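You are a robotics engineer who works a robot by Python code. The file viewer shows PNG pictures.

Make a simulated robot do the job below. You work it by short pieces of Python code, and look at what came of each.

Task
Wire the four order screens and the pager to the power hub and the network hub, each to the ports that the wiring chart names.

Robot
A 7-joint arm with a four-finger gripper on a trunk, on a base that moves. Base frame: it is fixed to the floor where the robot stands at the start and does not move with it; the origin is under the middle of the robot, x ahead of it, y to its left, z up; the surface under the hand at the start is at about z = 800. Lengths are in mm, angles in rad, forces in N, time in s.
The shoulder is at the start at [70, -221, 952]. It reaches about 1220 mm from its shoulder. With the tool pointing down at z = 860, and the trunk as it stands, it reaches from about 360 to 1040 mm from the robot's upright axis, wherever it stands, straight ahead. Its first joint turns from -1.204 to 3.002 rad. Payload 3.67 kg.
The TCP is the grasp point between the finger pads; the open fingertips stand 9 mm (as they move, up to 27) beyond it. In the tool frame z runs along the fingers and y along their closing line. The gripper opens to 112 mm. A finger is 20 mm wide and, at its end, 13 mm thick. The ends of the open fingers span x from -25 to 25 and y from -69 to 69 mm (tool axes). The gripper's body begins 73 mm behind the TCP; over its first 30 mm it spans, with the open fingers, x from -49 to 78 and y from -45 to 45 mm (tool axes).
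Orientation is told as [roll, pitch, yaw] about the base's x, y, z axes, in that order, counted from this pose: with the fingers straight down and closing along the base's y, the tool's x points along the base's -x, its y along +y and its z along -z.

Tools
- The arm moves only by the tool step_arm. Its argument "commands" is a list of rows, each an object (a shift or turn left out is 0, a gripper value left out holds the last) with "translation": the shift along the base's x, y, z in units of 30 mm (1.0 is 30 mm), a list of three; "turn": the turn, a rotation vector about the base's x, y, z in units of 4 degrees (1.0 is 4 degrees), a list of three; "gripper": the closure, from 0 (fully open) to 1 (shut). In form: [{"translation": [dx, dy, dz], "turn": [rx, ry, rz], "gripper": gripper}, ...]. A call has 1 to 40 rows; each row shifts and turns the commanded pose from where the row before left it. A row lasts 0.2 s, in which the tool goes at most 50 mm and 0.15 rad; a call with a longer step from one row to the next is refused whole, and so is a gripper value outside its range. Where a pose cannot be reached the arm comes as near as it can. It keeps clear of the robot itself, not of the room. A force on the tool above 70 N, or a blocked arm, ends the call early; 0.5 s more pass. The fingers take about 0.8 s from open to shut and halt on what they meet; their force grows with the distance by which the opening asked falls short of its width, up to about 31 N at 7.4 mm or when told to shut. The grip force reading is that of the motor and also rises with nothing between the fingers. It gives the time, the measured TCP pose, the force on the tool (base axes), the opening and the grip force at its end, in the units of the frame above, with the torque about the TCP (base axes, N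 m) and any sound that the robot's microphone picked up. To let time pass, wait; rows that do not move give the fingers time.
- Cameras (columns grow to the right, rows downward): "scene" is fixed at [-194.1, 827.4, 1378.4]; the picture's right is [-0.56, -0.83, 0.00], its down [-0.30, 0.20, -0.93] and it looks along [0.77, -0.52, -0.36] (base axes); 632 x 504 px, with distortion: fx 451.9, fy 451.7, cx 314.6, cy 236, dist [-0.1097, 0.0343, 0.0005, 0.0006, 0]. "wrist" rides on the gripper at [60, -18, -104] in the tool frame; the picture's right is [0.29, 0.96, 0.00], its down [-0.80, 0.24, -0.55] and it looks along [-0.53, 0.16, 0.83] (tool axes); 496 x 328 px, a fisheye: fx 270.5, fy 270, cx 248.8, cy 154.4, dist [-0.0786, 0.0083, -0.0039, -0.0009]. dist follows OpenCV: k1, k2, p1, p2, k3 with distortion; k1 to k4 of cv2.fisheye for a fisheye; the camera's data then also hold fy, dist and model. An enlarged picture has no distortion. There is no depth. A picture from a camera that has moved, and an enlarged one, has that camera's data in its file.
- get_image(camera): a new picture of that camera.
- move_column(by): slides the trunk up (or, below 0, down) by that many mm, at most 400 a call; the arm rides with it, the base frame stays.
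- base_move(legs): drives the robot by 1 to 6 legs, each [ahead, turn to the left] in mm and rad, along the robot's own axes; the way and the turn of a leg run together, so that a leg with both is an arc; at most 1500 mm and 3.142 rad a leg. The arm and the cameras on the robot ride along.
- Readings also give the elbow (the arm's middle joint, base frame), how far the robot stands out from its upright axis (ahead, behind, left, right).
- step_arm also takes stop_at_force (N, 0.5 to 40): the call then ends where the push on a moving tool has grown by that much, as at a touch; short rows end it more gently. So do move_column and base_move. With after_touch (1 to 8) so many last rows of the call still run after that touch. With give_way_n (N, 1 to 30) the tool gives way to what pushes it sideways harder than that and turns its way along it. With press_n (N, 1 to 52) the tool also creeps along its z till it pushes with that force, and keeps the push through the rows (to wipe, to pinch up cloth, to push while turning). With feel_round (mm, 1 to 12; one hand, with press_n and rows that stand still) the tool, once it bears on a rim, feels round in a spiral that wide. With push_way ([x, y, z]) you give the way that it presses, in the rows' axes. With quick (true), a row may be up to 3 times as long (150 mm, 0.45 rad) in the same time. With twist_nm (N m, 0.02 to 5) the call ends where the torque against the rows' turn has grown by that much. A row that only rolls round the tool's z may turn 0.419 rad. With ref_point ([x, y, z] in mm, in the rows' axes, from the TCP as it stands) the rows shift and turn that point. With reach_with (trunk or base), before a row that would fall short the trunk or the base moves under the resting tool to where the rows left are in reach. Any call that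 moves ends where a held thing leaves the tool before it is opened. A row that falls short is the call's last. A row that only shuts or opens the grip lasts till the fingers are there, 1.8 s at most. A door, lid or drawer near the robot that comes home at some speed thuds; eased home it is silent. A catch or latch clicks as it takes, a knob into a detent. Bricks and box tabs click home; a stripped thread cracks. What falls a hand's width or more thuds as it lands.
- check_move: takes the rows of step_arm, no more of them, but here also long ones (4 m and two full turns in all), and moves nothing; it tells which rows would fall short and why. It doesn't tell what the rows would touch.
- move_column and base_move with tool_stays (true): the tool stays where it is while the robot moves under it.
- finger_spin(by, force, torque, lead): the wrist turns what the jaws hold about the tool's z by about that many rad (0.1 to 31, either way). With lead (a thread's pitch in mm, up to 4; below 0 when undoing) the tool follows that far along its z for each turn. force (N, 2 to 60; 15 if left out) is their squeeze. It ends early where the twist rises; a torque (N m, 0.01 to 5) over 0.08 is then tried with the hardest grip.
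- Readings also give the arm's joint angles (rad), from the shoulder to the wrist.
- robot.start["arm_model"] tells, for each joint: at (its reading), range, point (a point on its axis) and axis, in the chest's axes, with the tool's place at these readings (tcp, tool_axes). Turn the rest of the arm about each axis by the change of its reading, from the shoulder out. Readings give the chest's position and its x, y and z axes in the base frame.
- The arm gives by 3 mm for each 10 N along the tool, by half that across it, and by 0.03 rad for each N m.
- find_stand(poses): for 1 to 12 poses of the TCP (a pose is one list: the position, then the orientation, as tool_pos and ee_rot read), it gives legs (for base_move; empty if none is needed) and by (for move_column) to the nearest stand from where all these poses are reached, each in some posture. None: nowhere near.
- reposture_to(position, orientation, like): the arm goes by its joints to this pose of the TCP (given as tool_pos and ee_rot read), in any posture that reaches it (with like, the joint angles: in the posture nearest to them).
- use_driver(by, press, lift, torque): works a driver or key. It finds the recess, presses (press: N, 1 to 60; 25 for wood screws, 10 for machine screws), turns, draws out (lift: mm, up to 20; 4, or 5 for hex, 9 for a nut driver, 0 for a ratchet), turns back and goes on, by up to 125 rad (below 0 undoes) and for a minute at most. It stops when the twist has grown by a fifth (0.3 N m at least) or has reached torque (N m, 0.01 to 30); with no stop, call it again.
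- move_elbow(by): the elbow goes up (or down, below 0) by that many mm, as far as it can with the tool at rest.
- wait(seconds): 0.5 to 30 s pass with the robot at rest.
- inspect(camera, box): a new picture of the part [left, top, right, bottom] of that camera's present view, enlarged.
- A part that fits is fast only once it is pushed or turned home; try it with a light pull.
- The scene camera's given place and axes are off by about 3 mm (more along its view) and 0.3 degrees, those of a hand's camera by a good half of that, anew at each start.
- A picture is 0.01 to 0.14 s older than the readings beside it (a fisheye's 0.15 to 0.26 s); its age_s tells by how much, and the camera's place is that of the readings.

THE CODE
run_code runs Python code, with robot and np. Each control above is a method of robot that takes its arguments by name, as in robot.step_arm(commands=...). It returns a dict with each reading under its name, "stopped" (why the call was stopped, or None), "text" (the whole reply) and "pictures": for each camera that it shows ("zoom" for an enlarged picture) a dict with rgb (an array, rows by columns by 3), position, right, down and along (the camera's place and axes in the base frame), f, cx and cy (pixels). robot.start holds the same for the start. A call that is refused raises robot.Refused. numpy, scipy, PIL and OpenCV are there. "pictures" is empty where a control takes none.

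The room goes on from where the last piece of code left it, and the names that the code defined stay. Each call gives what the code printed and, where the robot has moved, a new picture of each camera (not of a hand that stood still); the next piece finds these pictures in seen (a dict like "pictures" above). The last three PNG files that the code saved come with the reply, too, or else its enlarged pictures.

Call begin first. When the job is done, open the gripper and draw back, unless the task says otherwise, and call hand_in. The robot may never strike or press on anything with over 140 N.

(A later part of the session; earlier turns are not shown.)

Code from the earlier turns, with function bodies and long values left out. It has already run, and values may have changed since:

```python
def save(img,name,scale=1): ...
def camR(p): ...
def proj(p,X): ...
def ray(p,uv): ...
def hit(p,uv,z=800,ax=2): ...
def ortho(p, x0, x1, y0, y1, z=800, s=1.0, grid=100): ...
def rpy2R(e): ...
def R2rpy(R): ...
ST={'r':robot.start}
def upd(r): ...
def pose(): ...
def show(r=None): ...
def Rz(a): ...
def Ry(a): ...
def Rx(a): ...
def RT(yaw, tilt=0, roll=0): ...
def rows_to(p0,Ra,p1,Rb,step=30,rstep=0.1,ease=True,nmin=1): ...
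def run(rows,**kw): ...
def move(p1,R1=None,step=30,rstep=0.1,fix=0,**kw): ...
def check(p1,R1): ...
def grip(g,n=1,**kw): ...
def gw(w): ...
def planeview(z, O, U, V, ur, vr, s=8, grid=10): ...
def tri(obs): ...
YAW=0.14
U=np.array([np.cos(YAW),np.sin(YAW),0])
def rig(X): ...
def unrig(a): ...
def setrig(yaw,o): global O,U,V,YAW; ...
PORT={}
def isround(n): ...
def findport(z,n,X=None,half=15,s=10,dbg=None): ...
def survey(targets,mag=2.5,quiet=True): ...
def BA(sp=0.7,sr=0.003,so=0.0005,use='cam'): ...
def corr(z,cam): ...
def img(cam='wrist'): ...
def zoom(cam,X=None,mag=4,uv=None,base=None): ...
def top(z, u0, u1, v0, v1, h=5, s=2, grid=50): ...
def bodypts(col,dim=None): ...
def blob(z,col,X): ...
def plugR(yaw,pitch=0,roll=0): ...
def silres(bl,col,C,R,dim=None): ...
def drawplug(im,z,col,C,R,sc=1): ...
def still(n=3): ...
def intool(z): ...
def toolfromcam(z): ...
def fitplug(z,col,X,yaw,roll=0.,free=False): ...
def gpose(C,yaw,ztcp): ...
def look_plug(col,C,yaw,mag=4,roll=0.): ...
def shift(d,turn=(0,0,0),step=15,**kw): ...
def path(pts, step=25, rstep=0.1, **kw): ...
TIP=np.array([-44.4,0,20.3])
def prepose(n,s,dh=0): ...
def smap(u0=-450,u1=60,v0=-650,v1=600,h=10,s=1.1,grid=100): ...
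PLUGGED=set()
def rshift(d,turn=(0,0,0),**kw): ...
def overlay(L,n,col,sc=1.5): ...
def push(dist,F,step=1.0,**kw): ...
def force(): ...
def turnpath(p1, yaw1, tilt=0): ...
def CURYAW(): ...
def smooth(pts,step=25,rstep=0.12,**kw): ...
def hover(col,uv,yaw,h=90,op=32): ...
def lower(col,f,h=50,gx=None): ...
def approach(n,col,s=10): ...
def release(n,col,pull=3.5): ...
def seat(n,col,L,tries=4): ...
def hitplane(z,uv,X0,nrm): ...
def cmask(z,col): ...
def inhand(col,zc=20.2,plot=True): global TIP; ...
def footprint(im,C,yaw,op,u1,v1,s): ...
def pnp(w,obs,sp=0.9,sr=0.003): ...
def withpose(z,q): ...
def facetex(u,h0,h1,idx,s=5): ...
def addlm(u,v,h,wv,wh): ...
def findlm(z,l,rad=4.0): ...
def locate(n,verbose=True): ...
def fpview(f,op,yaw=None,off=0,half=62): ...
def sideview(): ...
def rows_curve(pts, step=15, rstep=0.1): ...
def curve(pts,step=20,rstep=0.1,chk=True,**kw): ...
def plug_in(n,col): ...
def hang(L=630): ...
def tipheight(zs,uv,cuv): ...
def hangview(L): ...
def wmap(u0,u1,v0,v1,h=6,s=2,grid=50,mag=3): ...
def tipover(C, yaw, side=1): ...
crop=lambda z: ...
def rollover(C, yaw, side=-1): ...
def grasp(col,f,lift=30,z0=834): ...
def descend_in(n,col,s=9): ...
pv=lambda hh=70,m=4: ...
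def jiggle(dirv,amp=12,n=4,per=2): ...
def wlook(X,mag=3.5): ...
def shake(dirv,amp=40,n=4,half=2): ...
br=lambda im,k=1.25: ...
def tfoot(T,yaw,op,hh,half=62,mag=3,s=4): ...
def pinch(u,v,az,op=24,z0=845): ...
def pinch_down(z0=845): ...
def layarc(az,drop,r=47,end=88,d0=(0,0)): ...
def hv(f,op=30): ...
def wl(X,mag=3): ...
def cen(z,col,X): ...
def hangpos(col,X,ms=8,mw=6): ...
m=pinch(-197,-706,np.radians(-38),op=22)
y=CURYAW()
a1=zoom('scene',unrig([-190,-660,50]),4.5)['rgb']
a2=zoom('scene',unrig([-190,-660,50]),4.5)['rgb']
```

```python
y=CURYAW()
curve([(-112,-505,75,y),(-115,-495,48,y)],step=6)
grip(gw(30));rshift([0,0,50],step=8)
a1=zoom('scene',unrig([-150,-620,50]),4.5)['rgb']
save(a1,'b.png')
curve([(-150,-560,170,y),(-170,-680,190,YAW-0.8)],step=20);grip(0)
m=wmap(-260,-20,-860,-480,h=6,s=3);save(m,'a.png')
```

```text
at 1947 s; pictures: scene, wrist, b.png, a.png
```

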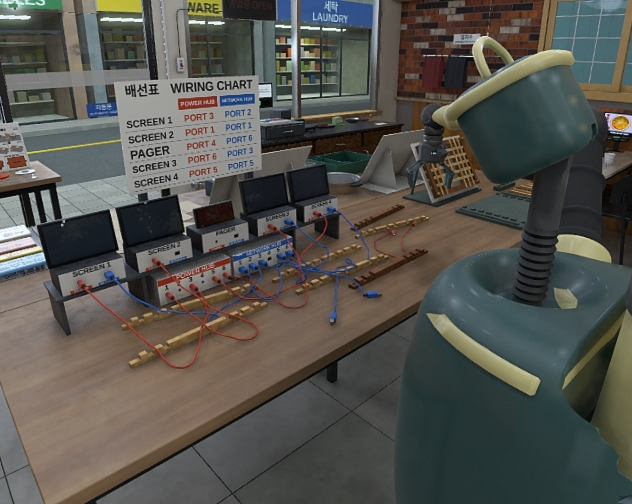

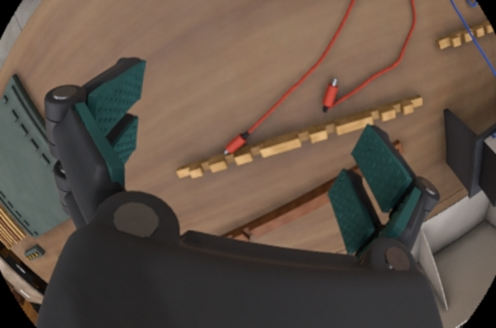

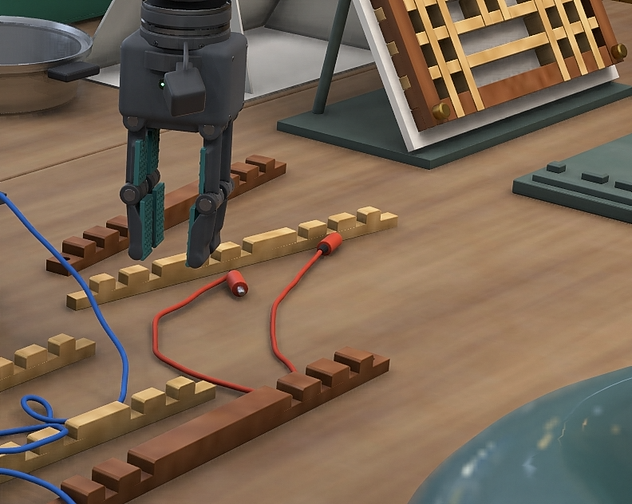

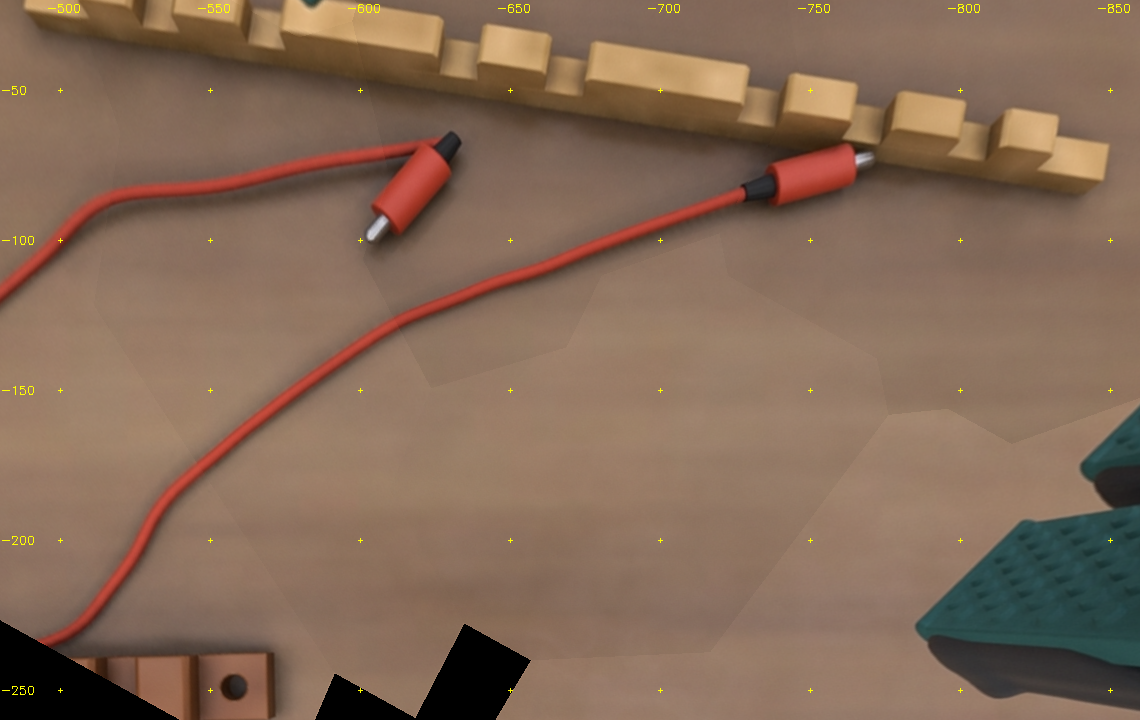

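```python
m=pinch(-103,-675,np.radians(-69),op=22)
if pinch_down(z0=838):
    y=CURYAW()
    curve([(-112,-668,40,y),(-150,-665,42,y),(-205,-680,40,y),(-215,-660,30,y)],step=6)
    robot.wait(seconds=2)
    save(zoom('scene',unrig([-170,-660,30]),4.5)['rgb'],'a.png',1.6)
```

```text
NO TOUCH 827.1
t 1958.2 p [875.3, -294.8, 827.4] rpy [0.008, -0.002, -1.05] F [-1.7, -0.8, 0.6] T [0.03, 0.03, -0.03] w 3.9 ff 33.3 stop None
at 1967 s; pictures: scene, wrist, a.png
```

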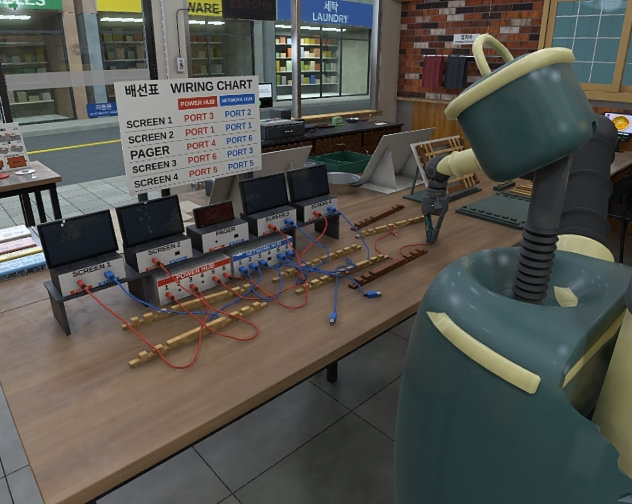

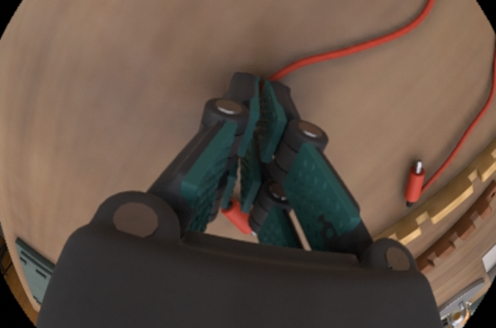

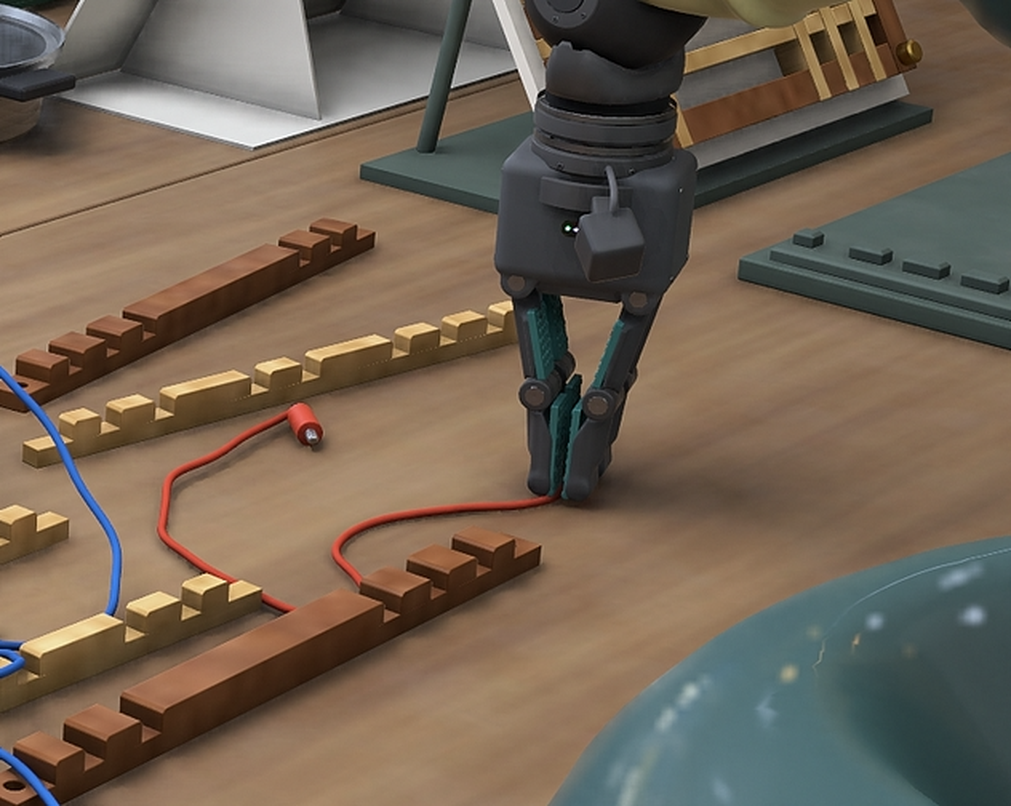

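```python
y=CURYAW()
curve([(-230,-670,31,y+0.35),(-246,-684,31,y+0.6),(-262,-676,29,y+0.6)],step=5)
grip(gw(20));grip(gw(34));rshift([0,0,60],step=8)
grip(gw(60));curve([(-215,-700,130,y+0.6)],step=15)
m=wmap(-300,-100,-810,-600,h=7,s=4,grid=20,mag=2.5);save(m,'a.png')
```

```text
at 1980 s; pictures: scene, wrist, a.png
```

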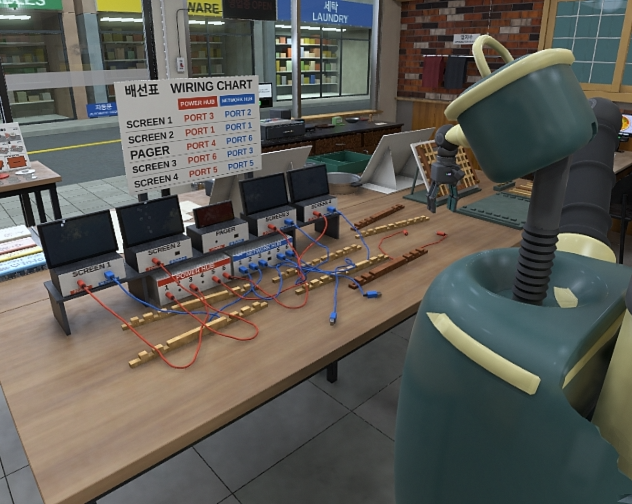

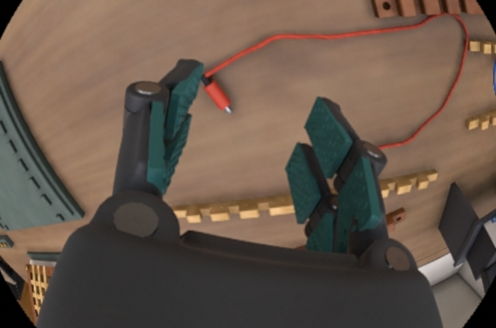

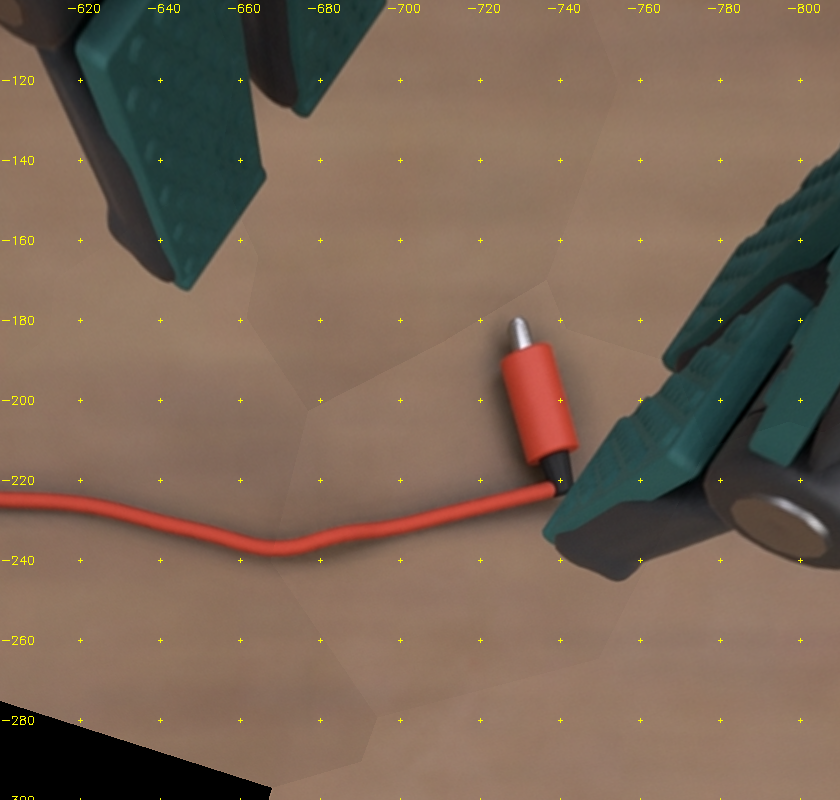

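```python
f=hover('r',(-201,-735),YAW+np.radians(14),h=100,op=60);hv(f)
grip(gw(28));f=lower('r',f,h=50)
f['rel'][0]+=2.8
h=grasp('r',f,lift=30,z0=834)
if h: save(np.hstack([f['im'],h['im']]),'b.png')
print(ST['r']['joint angles'])
```

```text
plug [-202.95 -733.25    7.1 ] yaw 0.267 rms 0.18 rel [-18.01   1.79  93.78] dyaw 0.028 | free h 6.6 pitch 0.04 roll -0.00 rms 0.16
plug [-201.68 -731.      7.1 ] yaw 0.270 rms 0.34 rel [-19.33  -0.63  44.38] dyaw 0.000 | free h 2.8 pitch 0.16 roll -0.00 rms 0.22
touch 827.4
t 1990.8 p [769.2, -376.5, 827.8] rpy [0.005, 0.004, 0.426] F [1.2, -0.5, 1.5] T [0.05, -0.07, -0.01] w 12.7 ff 30.4 stop None
in hand: front x -32.0, right edge y 5.3, width 12.7 TIP [-41.65   0.    20.2 ]
[2.768, 1.04, 0.03, 1.408, -1.0, -1.312, -0.436]
at 1993 s; pictures: scene, wrist, a.png, b.png
```

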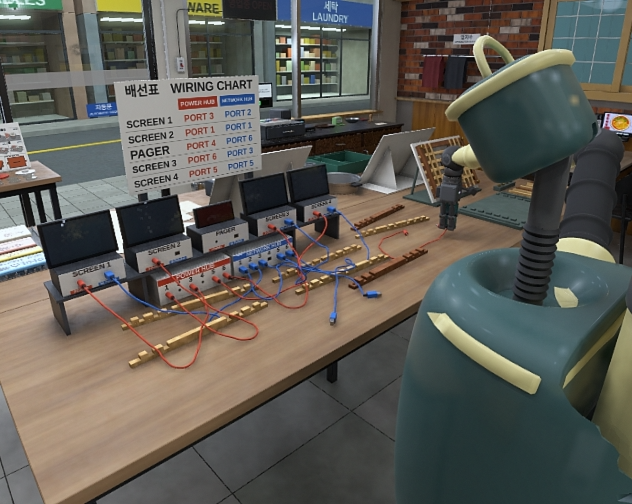

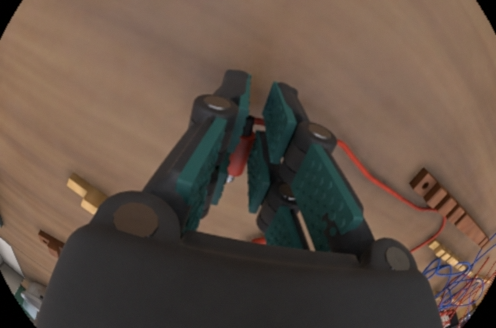

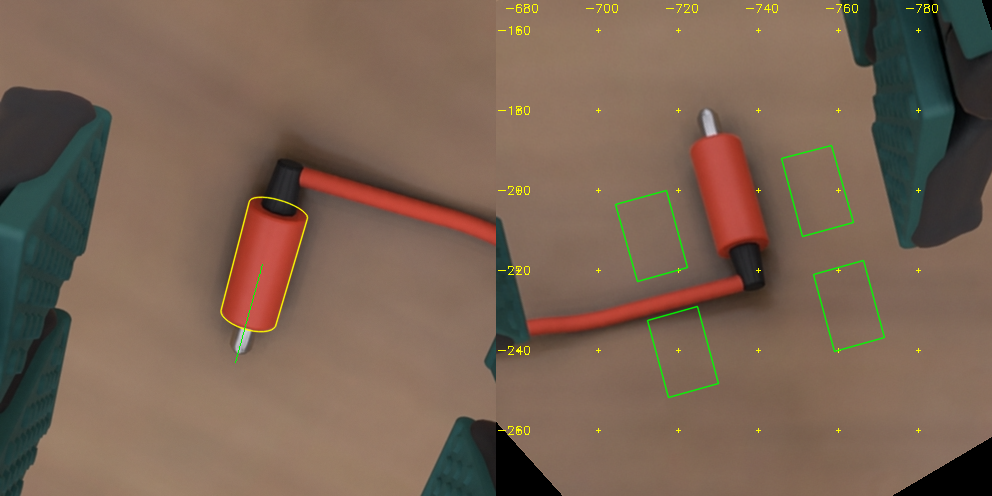

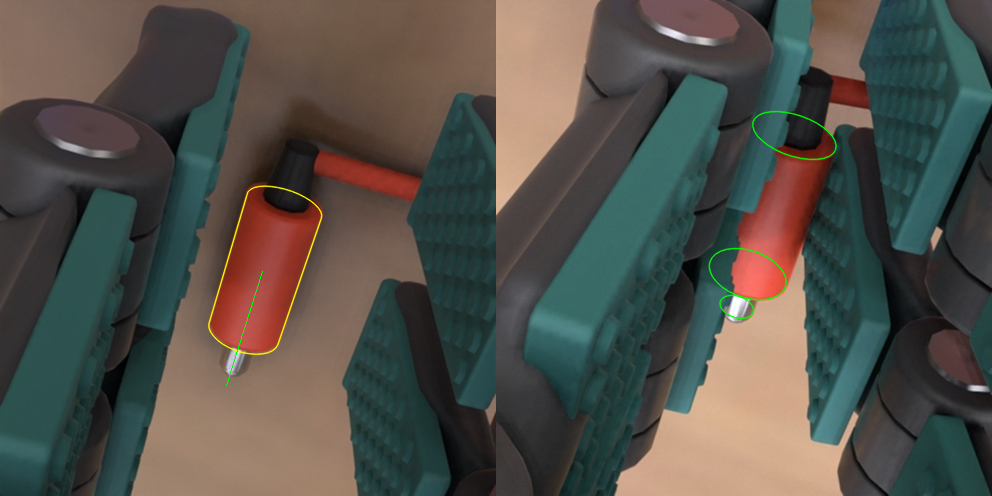

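```python
print(ST['r']['elbow'])
shift([0,0,60],step=10)
r=upd(robot.move_elbow(by=-130));print(r['joint angles'],r['elbow'])
curve([(-205,-650,220,YAW),(-195,-560,340,YAW)],step=14);print(ST['r']['joint angles'])
a1=zoom('scene',unrig([-170,-560,100]),3.5)['rgb']
r=upd(robot.move_column(by=130));a2=zoom('scene',unrig([-170,-560,100]),3.5)['rgb']
curve([(-150,-570,480,YAW)],step=8)
r=upd(robot.move_column(by=220));a3=wl([-140,-570,40],2.5)
save(np.hstack([a1[:496],a2[:496],a3]),'a.png');print(r['joint angles'],rig(pose()[0]))
```

```text
[306.8, -341.6, 1187.5]
[2.583, 1.283, 0.66, 1.396, -1.353, -1.696, -0.304] [293.7, -385.2, 1082.8]
[2.667, 1.007, 0.775, 1.388, -1.107, -1.859, 0.185]
[2.585, 0.927, 0.799, 1.232, -1.094, -1.855, 0.108] [-150.89 -569.87  700.3 ]
at 2012 s; pictures: scene, wrist, a.png
```

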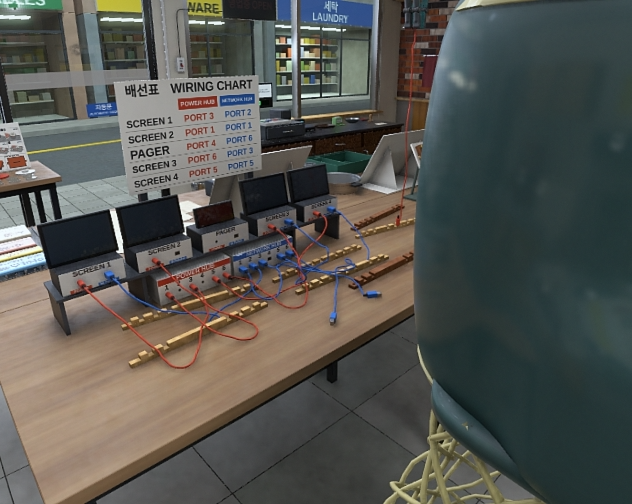

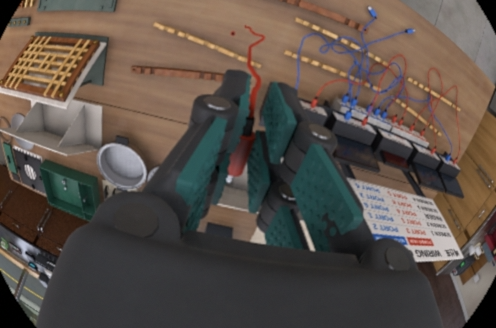

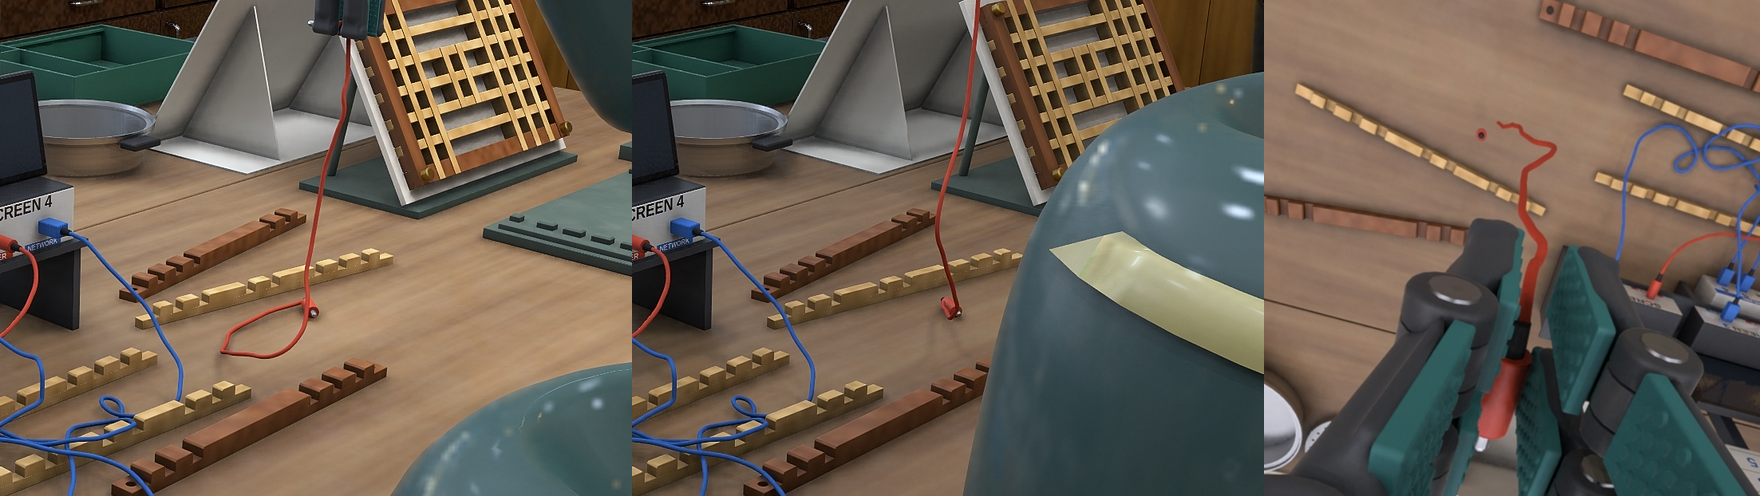

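```python
r=upd(robot.move_column(by=35))
curve([(-260,-500,735,YAW),(-305,-350,730,YAW),(-310,-150,725,YAW)],step=10);print(ST['r']['joint angles'])
curve([(-310,0,715,YAW),(-330,50,700,YAW)],step=8);print(ST['r']['joint angles'])
robot.wait(seconds=15)
z=zoom('scene',unrig([-340,50,50]),4);w=zoom('wrist',unrig([-340,50,60]),3)
save(np.hstack([z['rgb'][:496],w['rgb']]),'a.png',1.3)
```

```text
[2.758, 0.717, 0.949, 1.925, -0.724, -1.59, 0.901]
[2.693, 0.41, 1.072, 1.904, -0.597, -1.403, 1.091]
at 2050 s; pictures: scene, wrist, a.png
```

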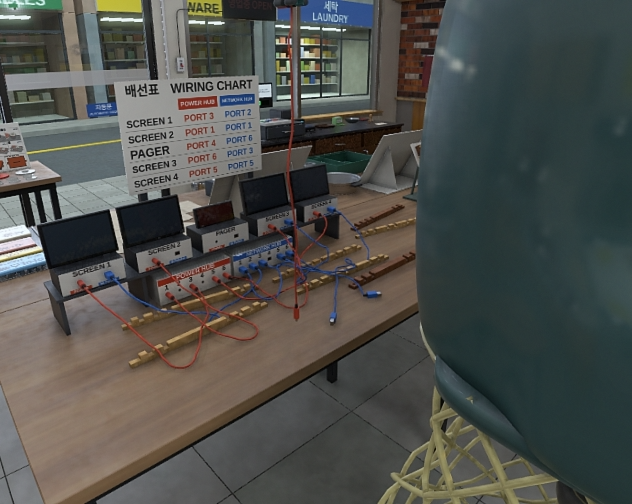

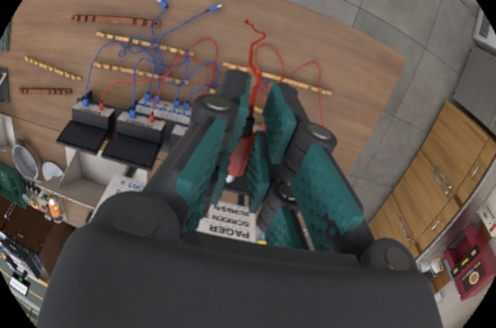

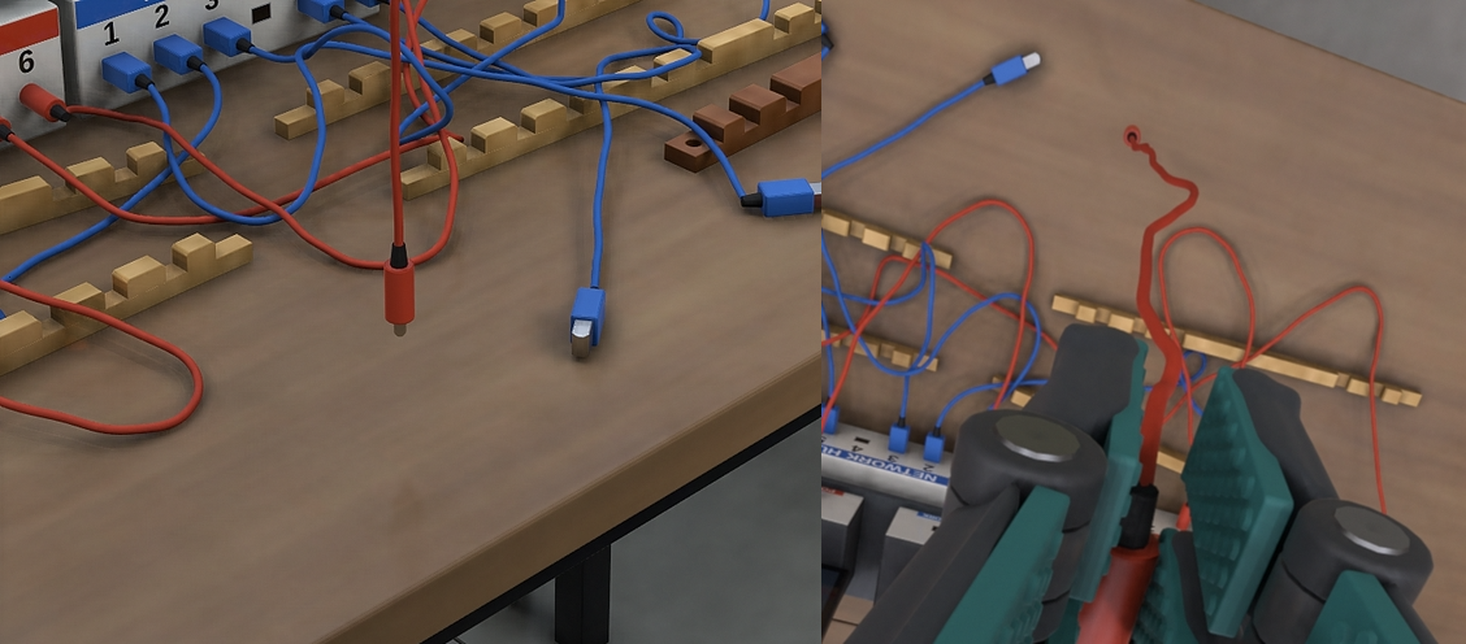

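```python
X,res=tri([(z,np.array([399/1.3,292/1.3])),(w,np.array([1132/1.3-632,134/1.3]))]);X=rig(X);print(X,res,rig(pose()[0]))
tip=X[2]-14-9
layarc(np.radians(0),tip+1,r=46,d0=(-368-X[0],40-X[1]))
rshift([60,0,-4],step=4)
a1=zoom('scene',unrig([-320,40,30]),4)['rgb']
c=rig(pose()[0]);print(c,ST['r']['joint angles'])
curve([(c[0]+25,c[1]+10,540,YAW),(-165,90,420,YAW),(-130,100,330,YAW)],step=12)
d=-(-ST['r']['trunk travel left (down, up)'][0]-400)
r=upd(robot.move_column(by=d,tool_stays=True));print(r['joint angles'],r['trunk travel left (down, up)'],rig(pose()[0]),r['stopped'])
a2=zoom('scene',unrig([-180,60,110]),2.5)['rgb']
save(np.hstack([a1,a2]),'a.png',1.2)
```

```text
[-329.21   45.48   59.56] [1.08, 1.08] [-331.98   49.21  699.9 ]
[-265.58   44.1   623.2 ] [2.578, 0.38, 0.995, 1.883, -0.691, -1.299, 1.051]
[2.457, 0.183, 1.042, 1.374, -0.668, -1.527, 0.881] [-400.0, 440.0] [-129.57  100.28  328.1 ] None
at 2083 s; pictures: scene, wrist, a.png
```

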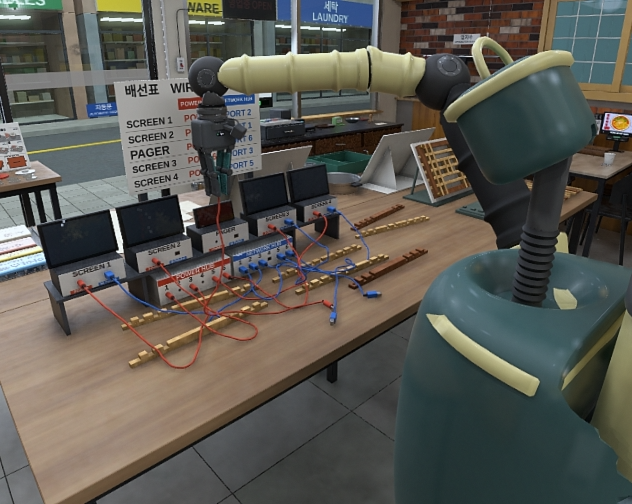

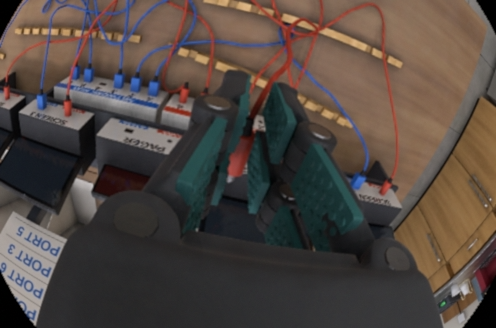

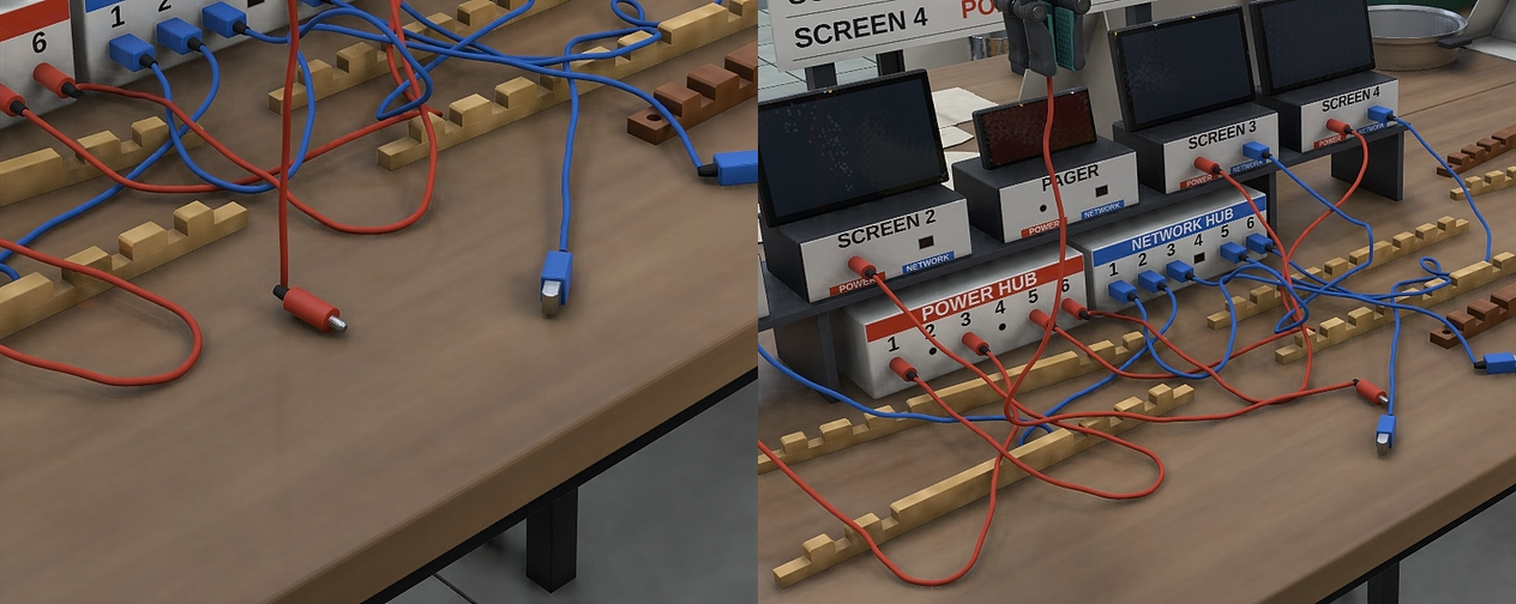

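```python
n='P4';h2=inhand('r');TIP[1]=0.25;a=rig(prepose(n,14,45))
curve([(-170,130,250,YAW),(-170,150,160,YAW),(a[0]-25,a[1],120,YAW),(*a,YAW)],step=12)
h2=inhand('r');TIP[1]=0.25
z=zoom('scene',unrig([-150,50,40]),3.4);w=zoom('wrist',PORT[n]-50*U,2)
save(np.hstack([z['rgb'][:496],w['rgb']]),'a.png',1.3);show();print(ST['r']['joint angles'])
```

```text
in hand: front x -32.1, right edge y 5.4, width 12.7 TIP [-41.77   0.    20.2 ]
in hand: front x -32.0, right edge y 5.1, width 12.7 TIP [-41.7   0.   20.2]
t 2090.9 p [805.6, 473.1, 891.5] rpy [0.0, -0.011, 0.149] F [0.2, -0.6, -0.3] T [0.0, 0.0, -0.02] w 12.7 ff 30.6 stop None
[2.232, 0.152, 0.899, 1.445, -0.81, -1.22, 0.892]
at 2091 s; pictures: scene, wrist, a.png
```

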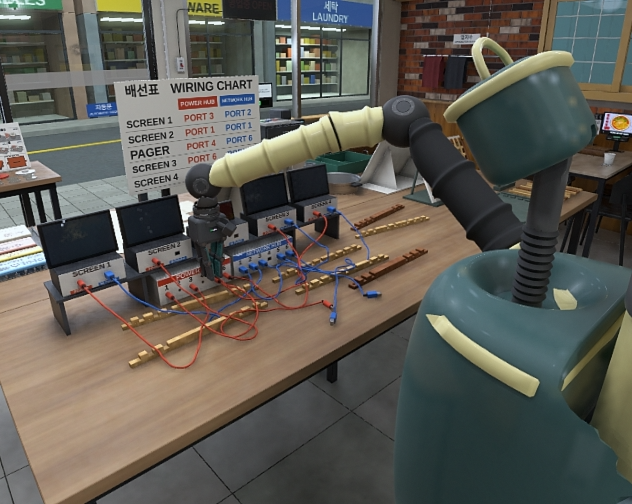

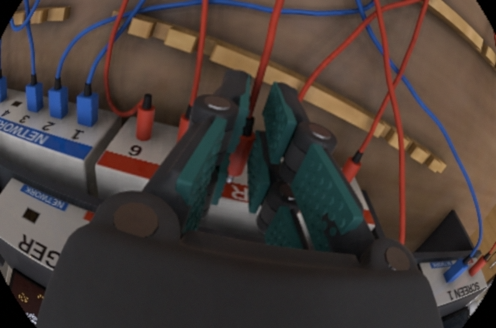

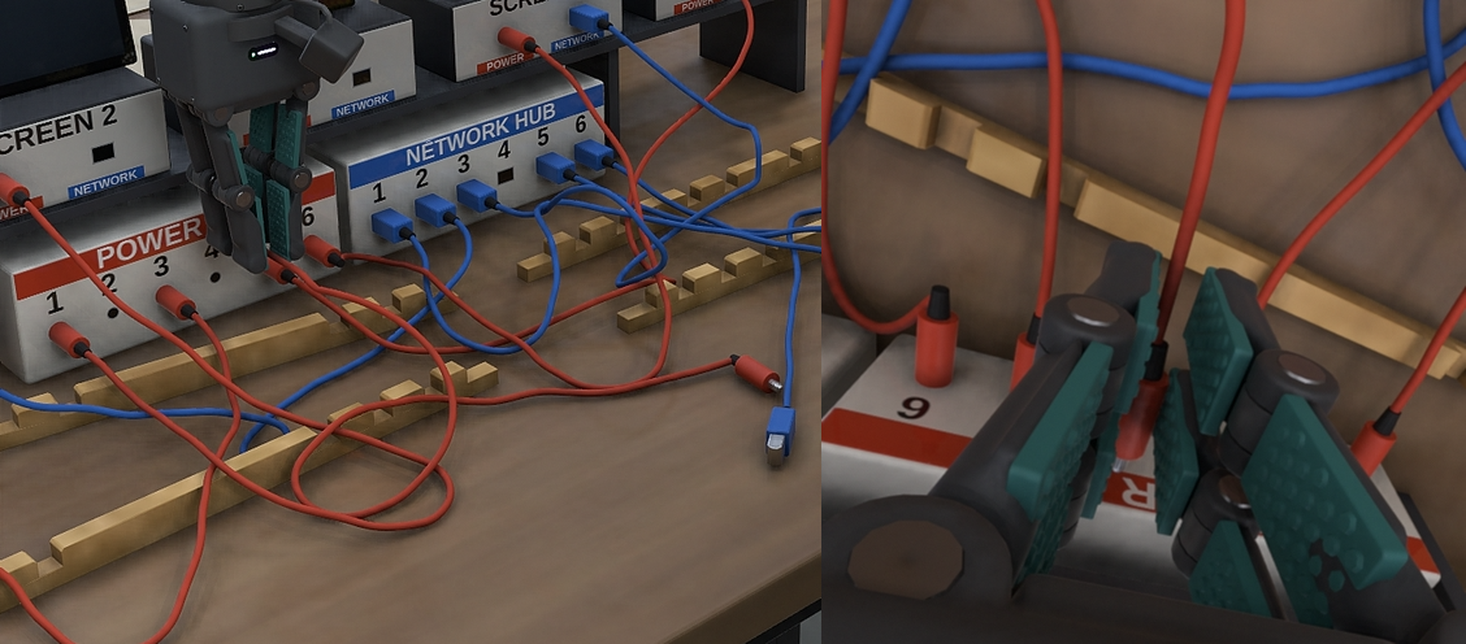

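```python
move(prepose('P4',14,45),RT(YAW),fix=2);show()
L,ok=descend_in('P4','r',s=6);print(len(PLUGGED),PLUGGED)
```

```text
t 2092.5 p [805.2, 473.5, 893.6] rpy [0.0, 0.003, 0.158] F [-0.5, 0.3, 0.0] T [0.02, 0.05, -0.01] w 12.7 ff 31.0 stop None
tip-port [-14.65   1.17  44.76] rot [-2.  3.  1.] holes 2 marks 17 res 1.6 dcam [ 0.13 -0.12 -0.81]
tip-port [-5.39  0.1   1.66] rot [1. 2. 4.] holes 1 marks 10 res 1.7 dcam [0.07 0.13 1.26]
tip-port [-4.92 -0.81 -0.41] rot [-1.  2.  2.] holes 2 marks 9 res 1.6 dcam [-0.88 -0.79  1.56]
tip-port [-4.25  0.02 -1.34] rot [-0.  2.  3.] holes 1 marks 9 res 1.3 dcam [-0.51 -1.17  0.4 ]
tip-port [-3.61  0.55 -0.24] rot [0. 4. 4.] holes 1 marks 9 res 0.8 dcam [ 0.26  0.79 -0.2 ]
push: rig [-37.97  93.86  50.1 ] F [-0.99  0.76  1.1 ] | stopped in row 14: the force on the tool changed b | []
tip-port [ 3.55 -0.12  1.72] rot [5. 1. 1.] holes 1 marks 11 res 1.1 dcam [-0.33 -0.69  0.91]
push: rig [-31.4   93.14  51.4 ] F [-18.85  -2.11   3.4 ] |  | ['heard: snap']
tip-port [ 8.53 -0.1   1.69] rot [ 2. 11. -1.] holes 1 marks 11 res 1.3 dcam [-0.33 -0.39  0.18]
pull test F [ 4.42 -0.19  0.8 ] depth before/after 8.5 8.6
P4 DONE
17 {'S1n', 'S4n', 'S3p', 'P1', 'S4p', 'S3n', 'P6', 'P5', 'S2p', 'N5', 'N2', 'S1p', 'P3', 'N3', 'N1', 'N6', 'P4'}
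at 2115 s; pictures: scene, wrist, a.png
```

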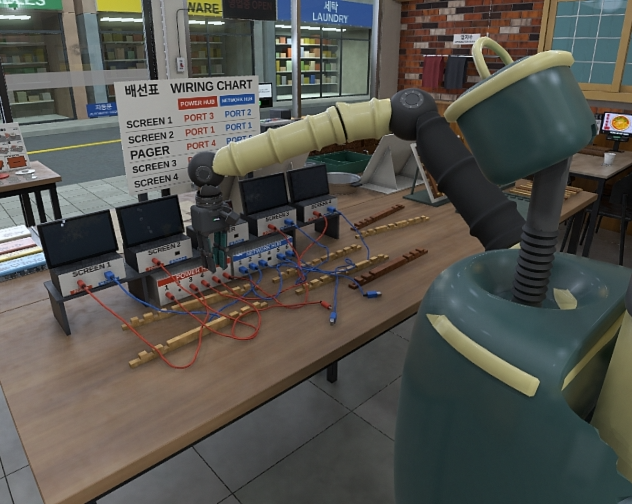

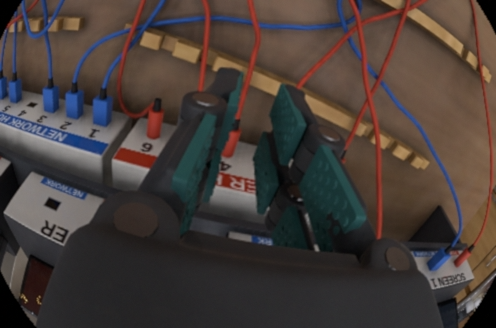

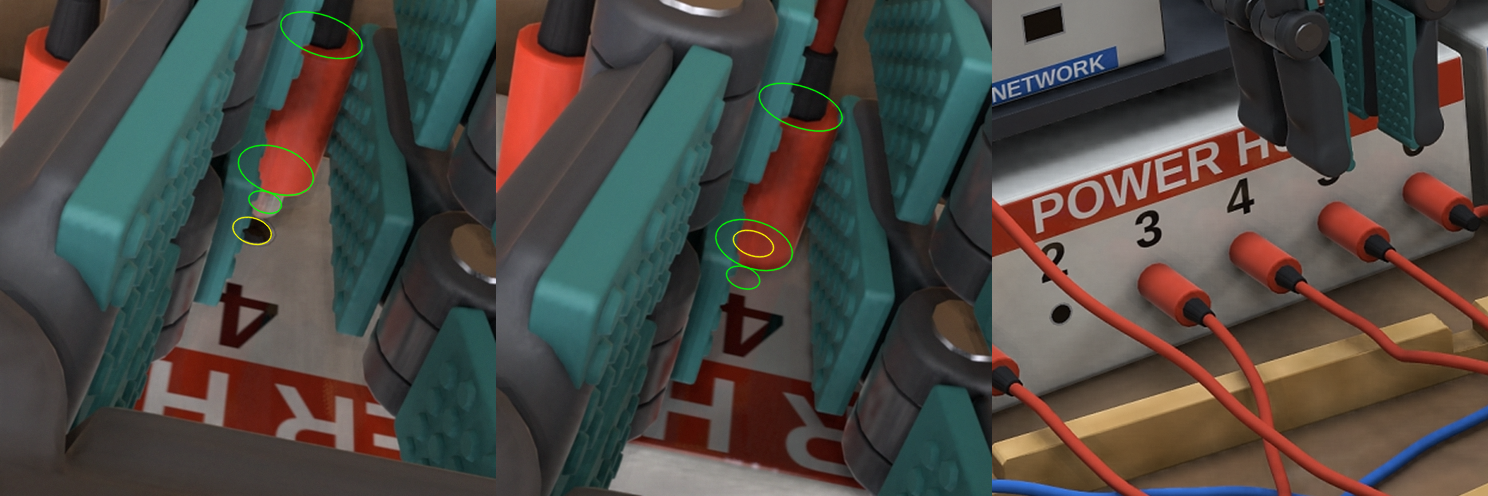

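```python
curve([(-110,80,220,YAW),(-290,-110,230,YAW)],step=25);grip(0)
m=wmap(-430,-80,-320,150,h=7,s=2.7)
save(m,'a.png');print(ST['r']['joint angles'])
save(zoom('scene',unrig([-200,-80,20]),3.3)['rgb'],'b.png',2)
```

```text
[2.669, 0.649, 0.874, 2.039, -0.789, -1.36, 0.955]
at 2121 s; pictures: scene, wrist, a.png, b.png
```

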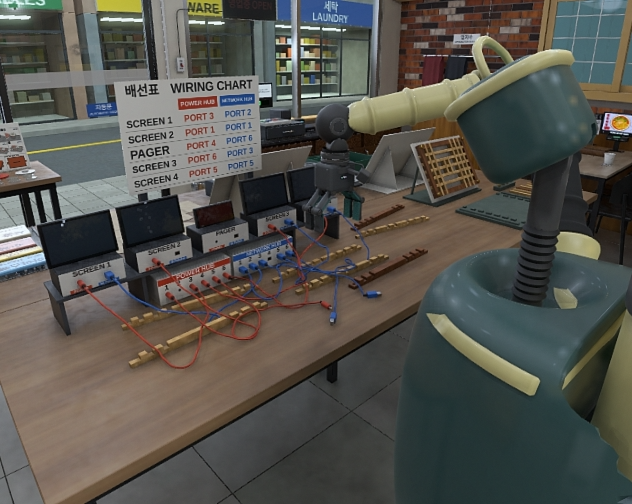

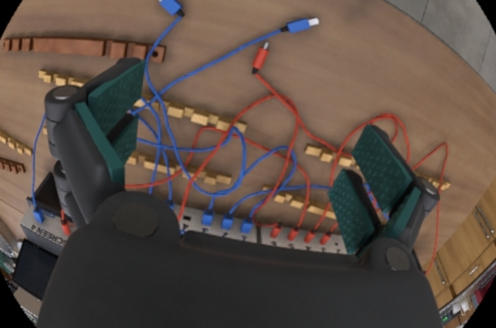

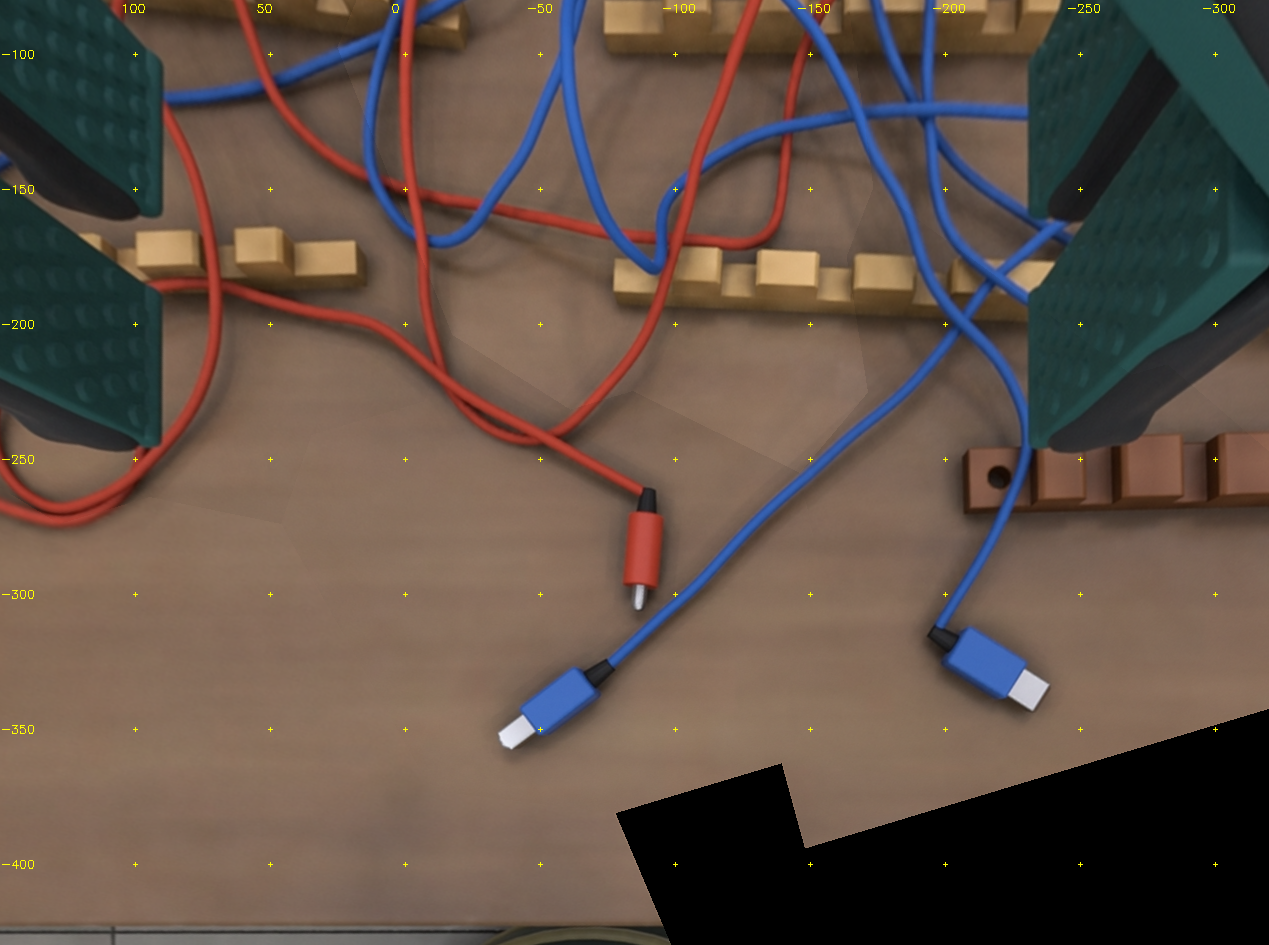

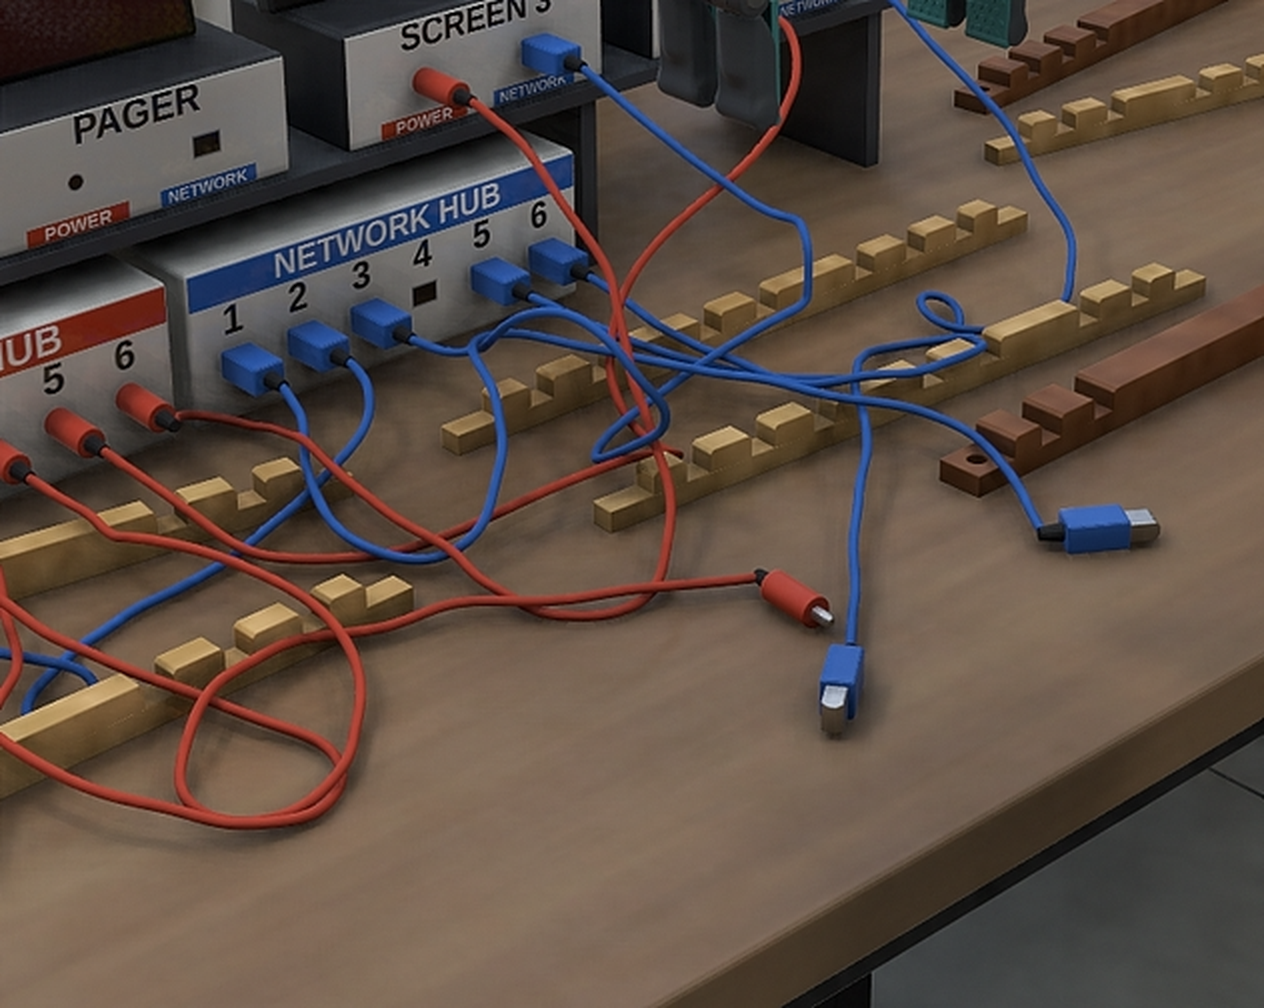

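```python
grip(gw(40))
m=pinch(-262,-143,np.radians(-48),op=22);save(m,'a.png');print(rig(pose()[0]),ST['r']['joint angles'])
```

```text
[-263.41 -145.41   70.2 ] [2.63, 0.555, 0.56, 2.136, -0.881, -0.997, 1.709]
at 2127 s; pictures: scene, wrist, a.png
```

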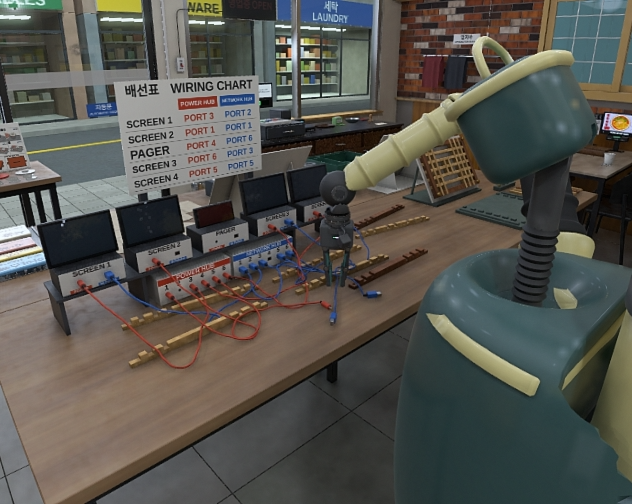

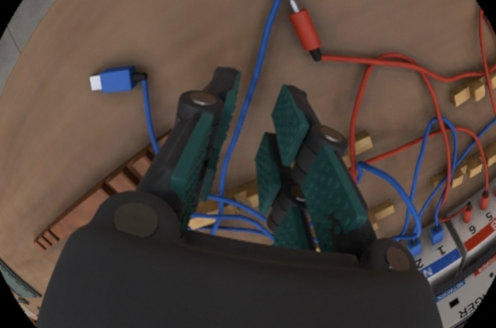

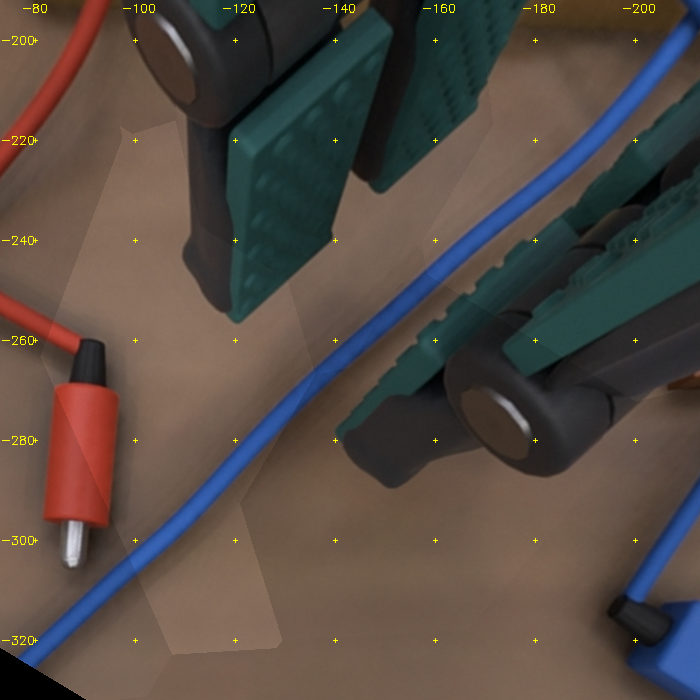

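```python
rshift([3,3,0])
if pinch_down(z0=842):
    y=CURYAW()
    curve([(-275,-140,70,y),(-290,-150,130,y),(-305,-165,150,y)],step=6)
    robot.wait(seconds=12)
    p,R=pose()
    z=zoom('scene',p+R@[55,0,75],6);z2=zoom('wrist',p+R@[55,0,80],2.5)
    save(np.hstack([z['rgb'][:496],z2['rgb']]),'a.png',1.3)
```

```text
touch 826.9
t 2135.1 p [639.6, 209.5, 826.6] rpy [0.002, 0.0, -0.682] F [-0.8, 0.2, 0.1] T [0.01, -0.02, 0.02] w 2.5 ff 30.3 stop None
at 2153 s; pictures: scene, wrist, a.png
```

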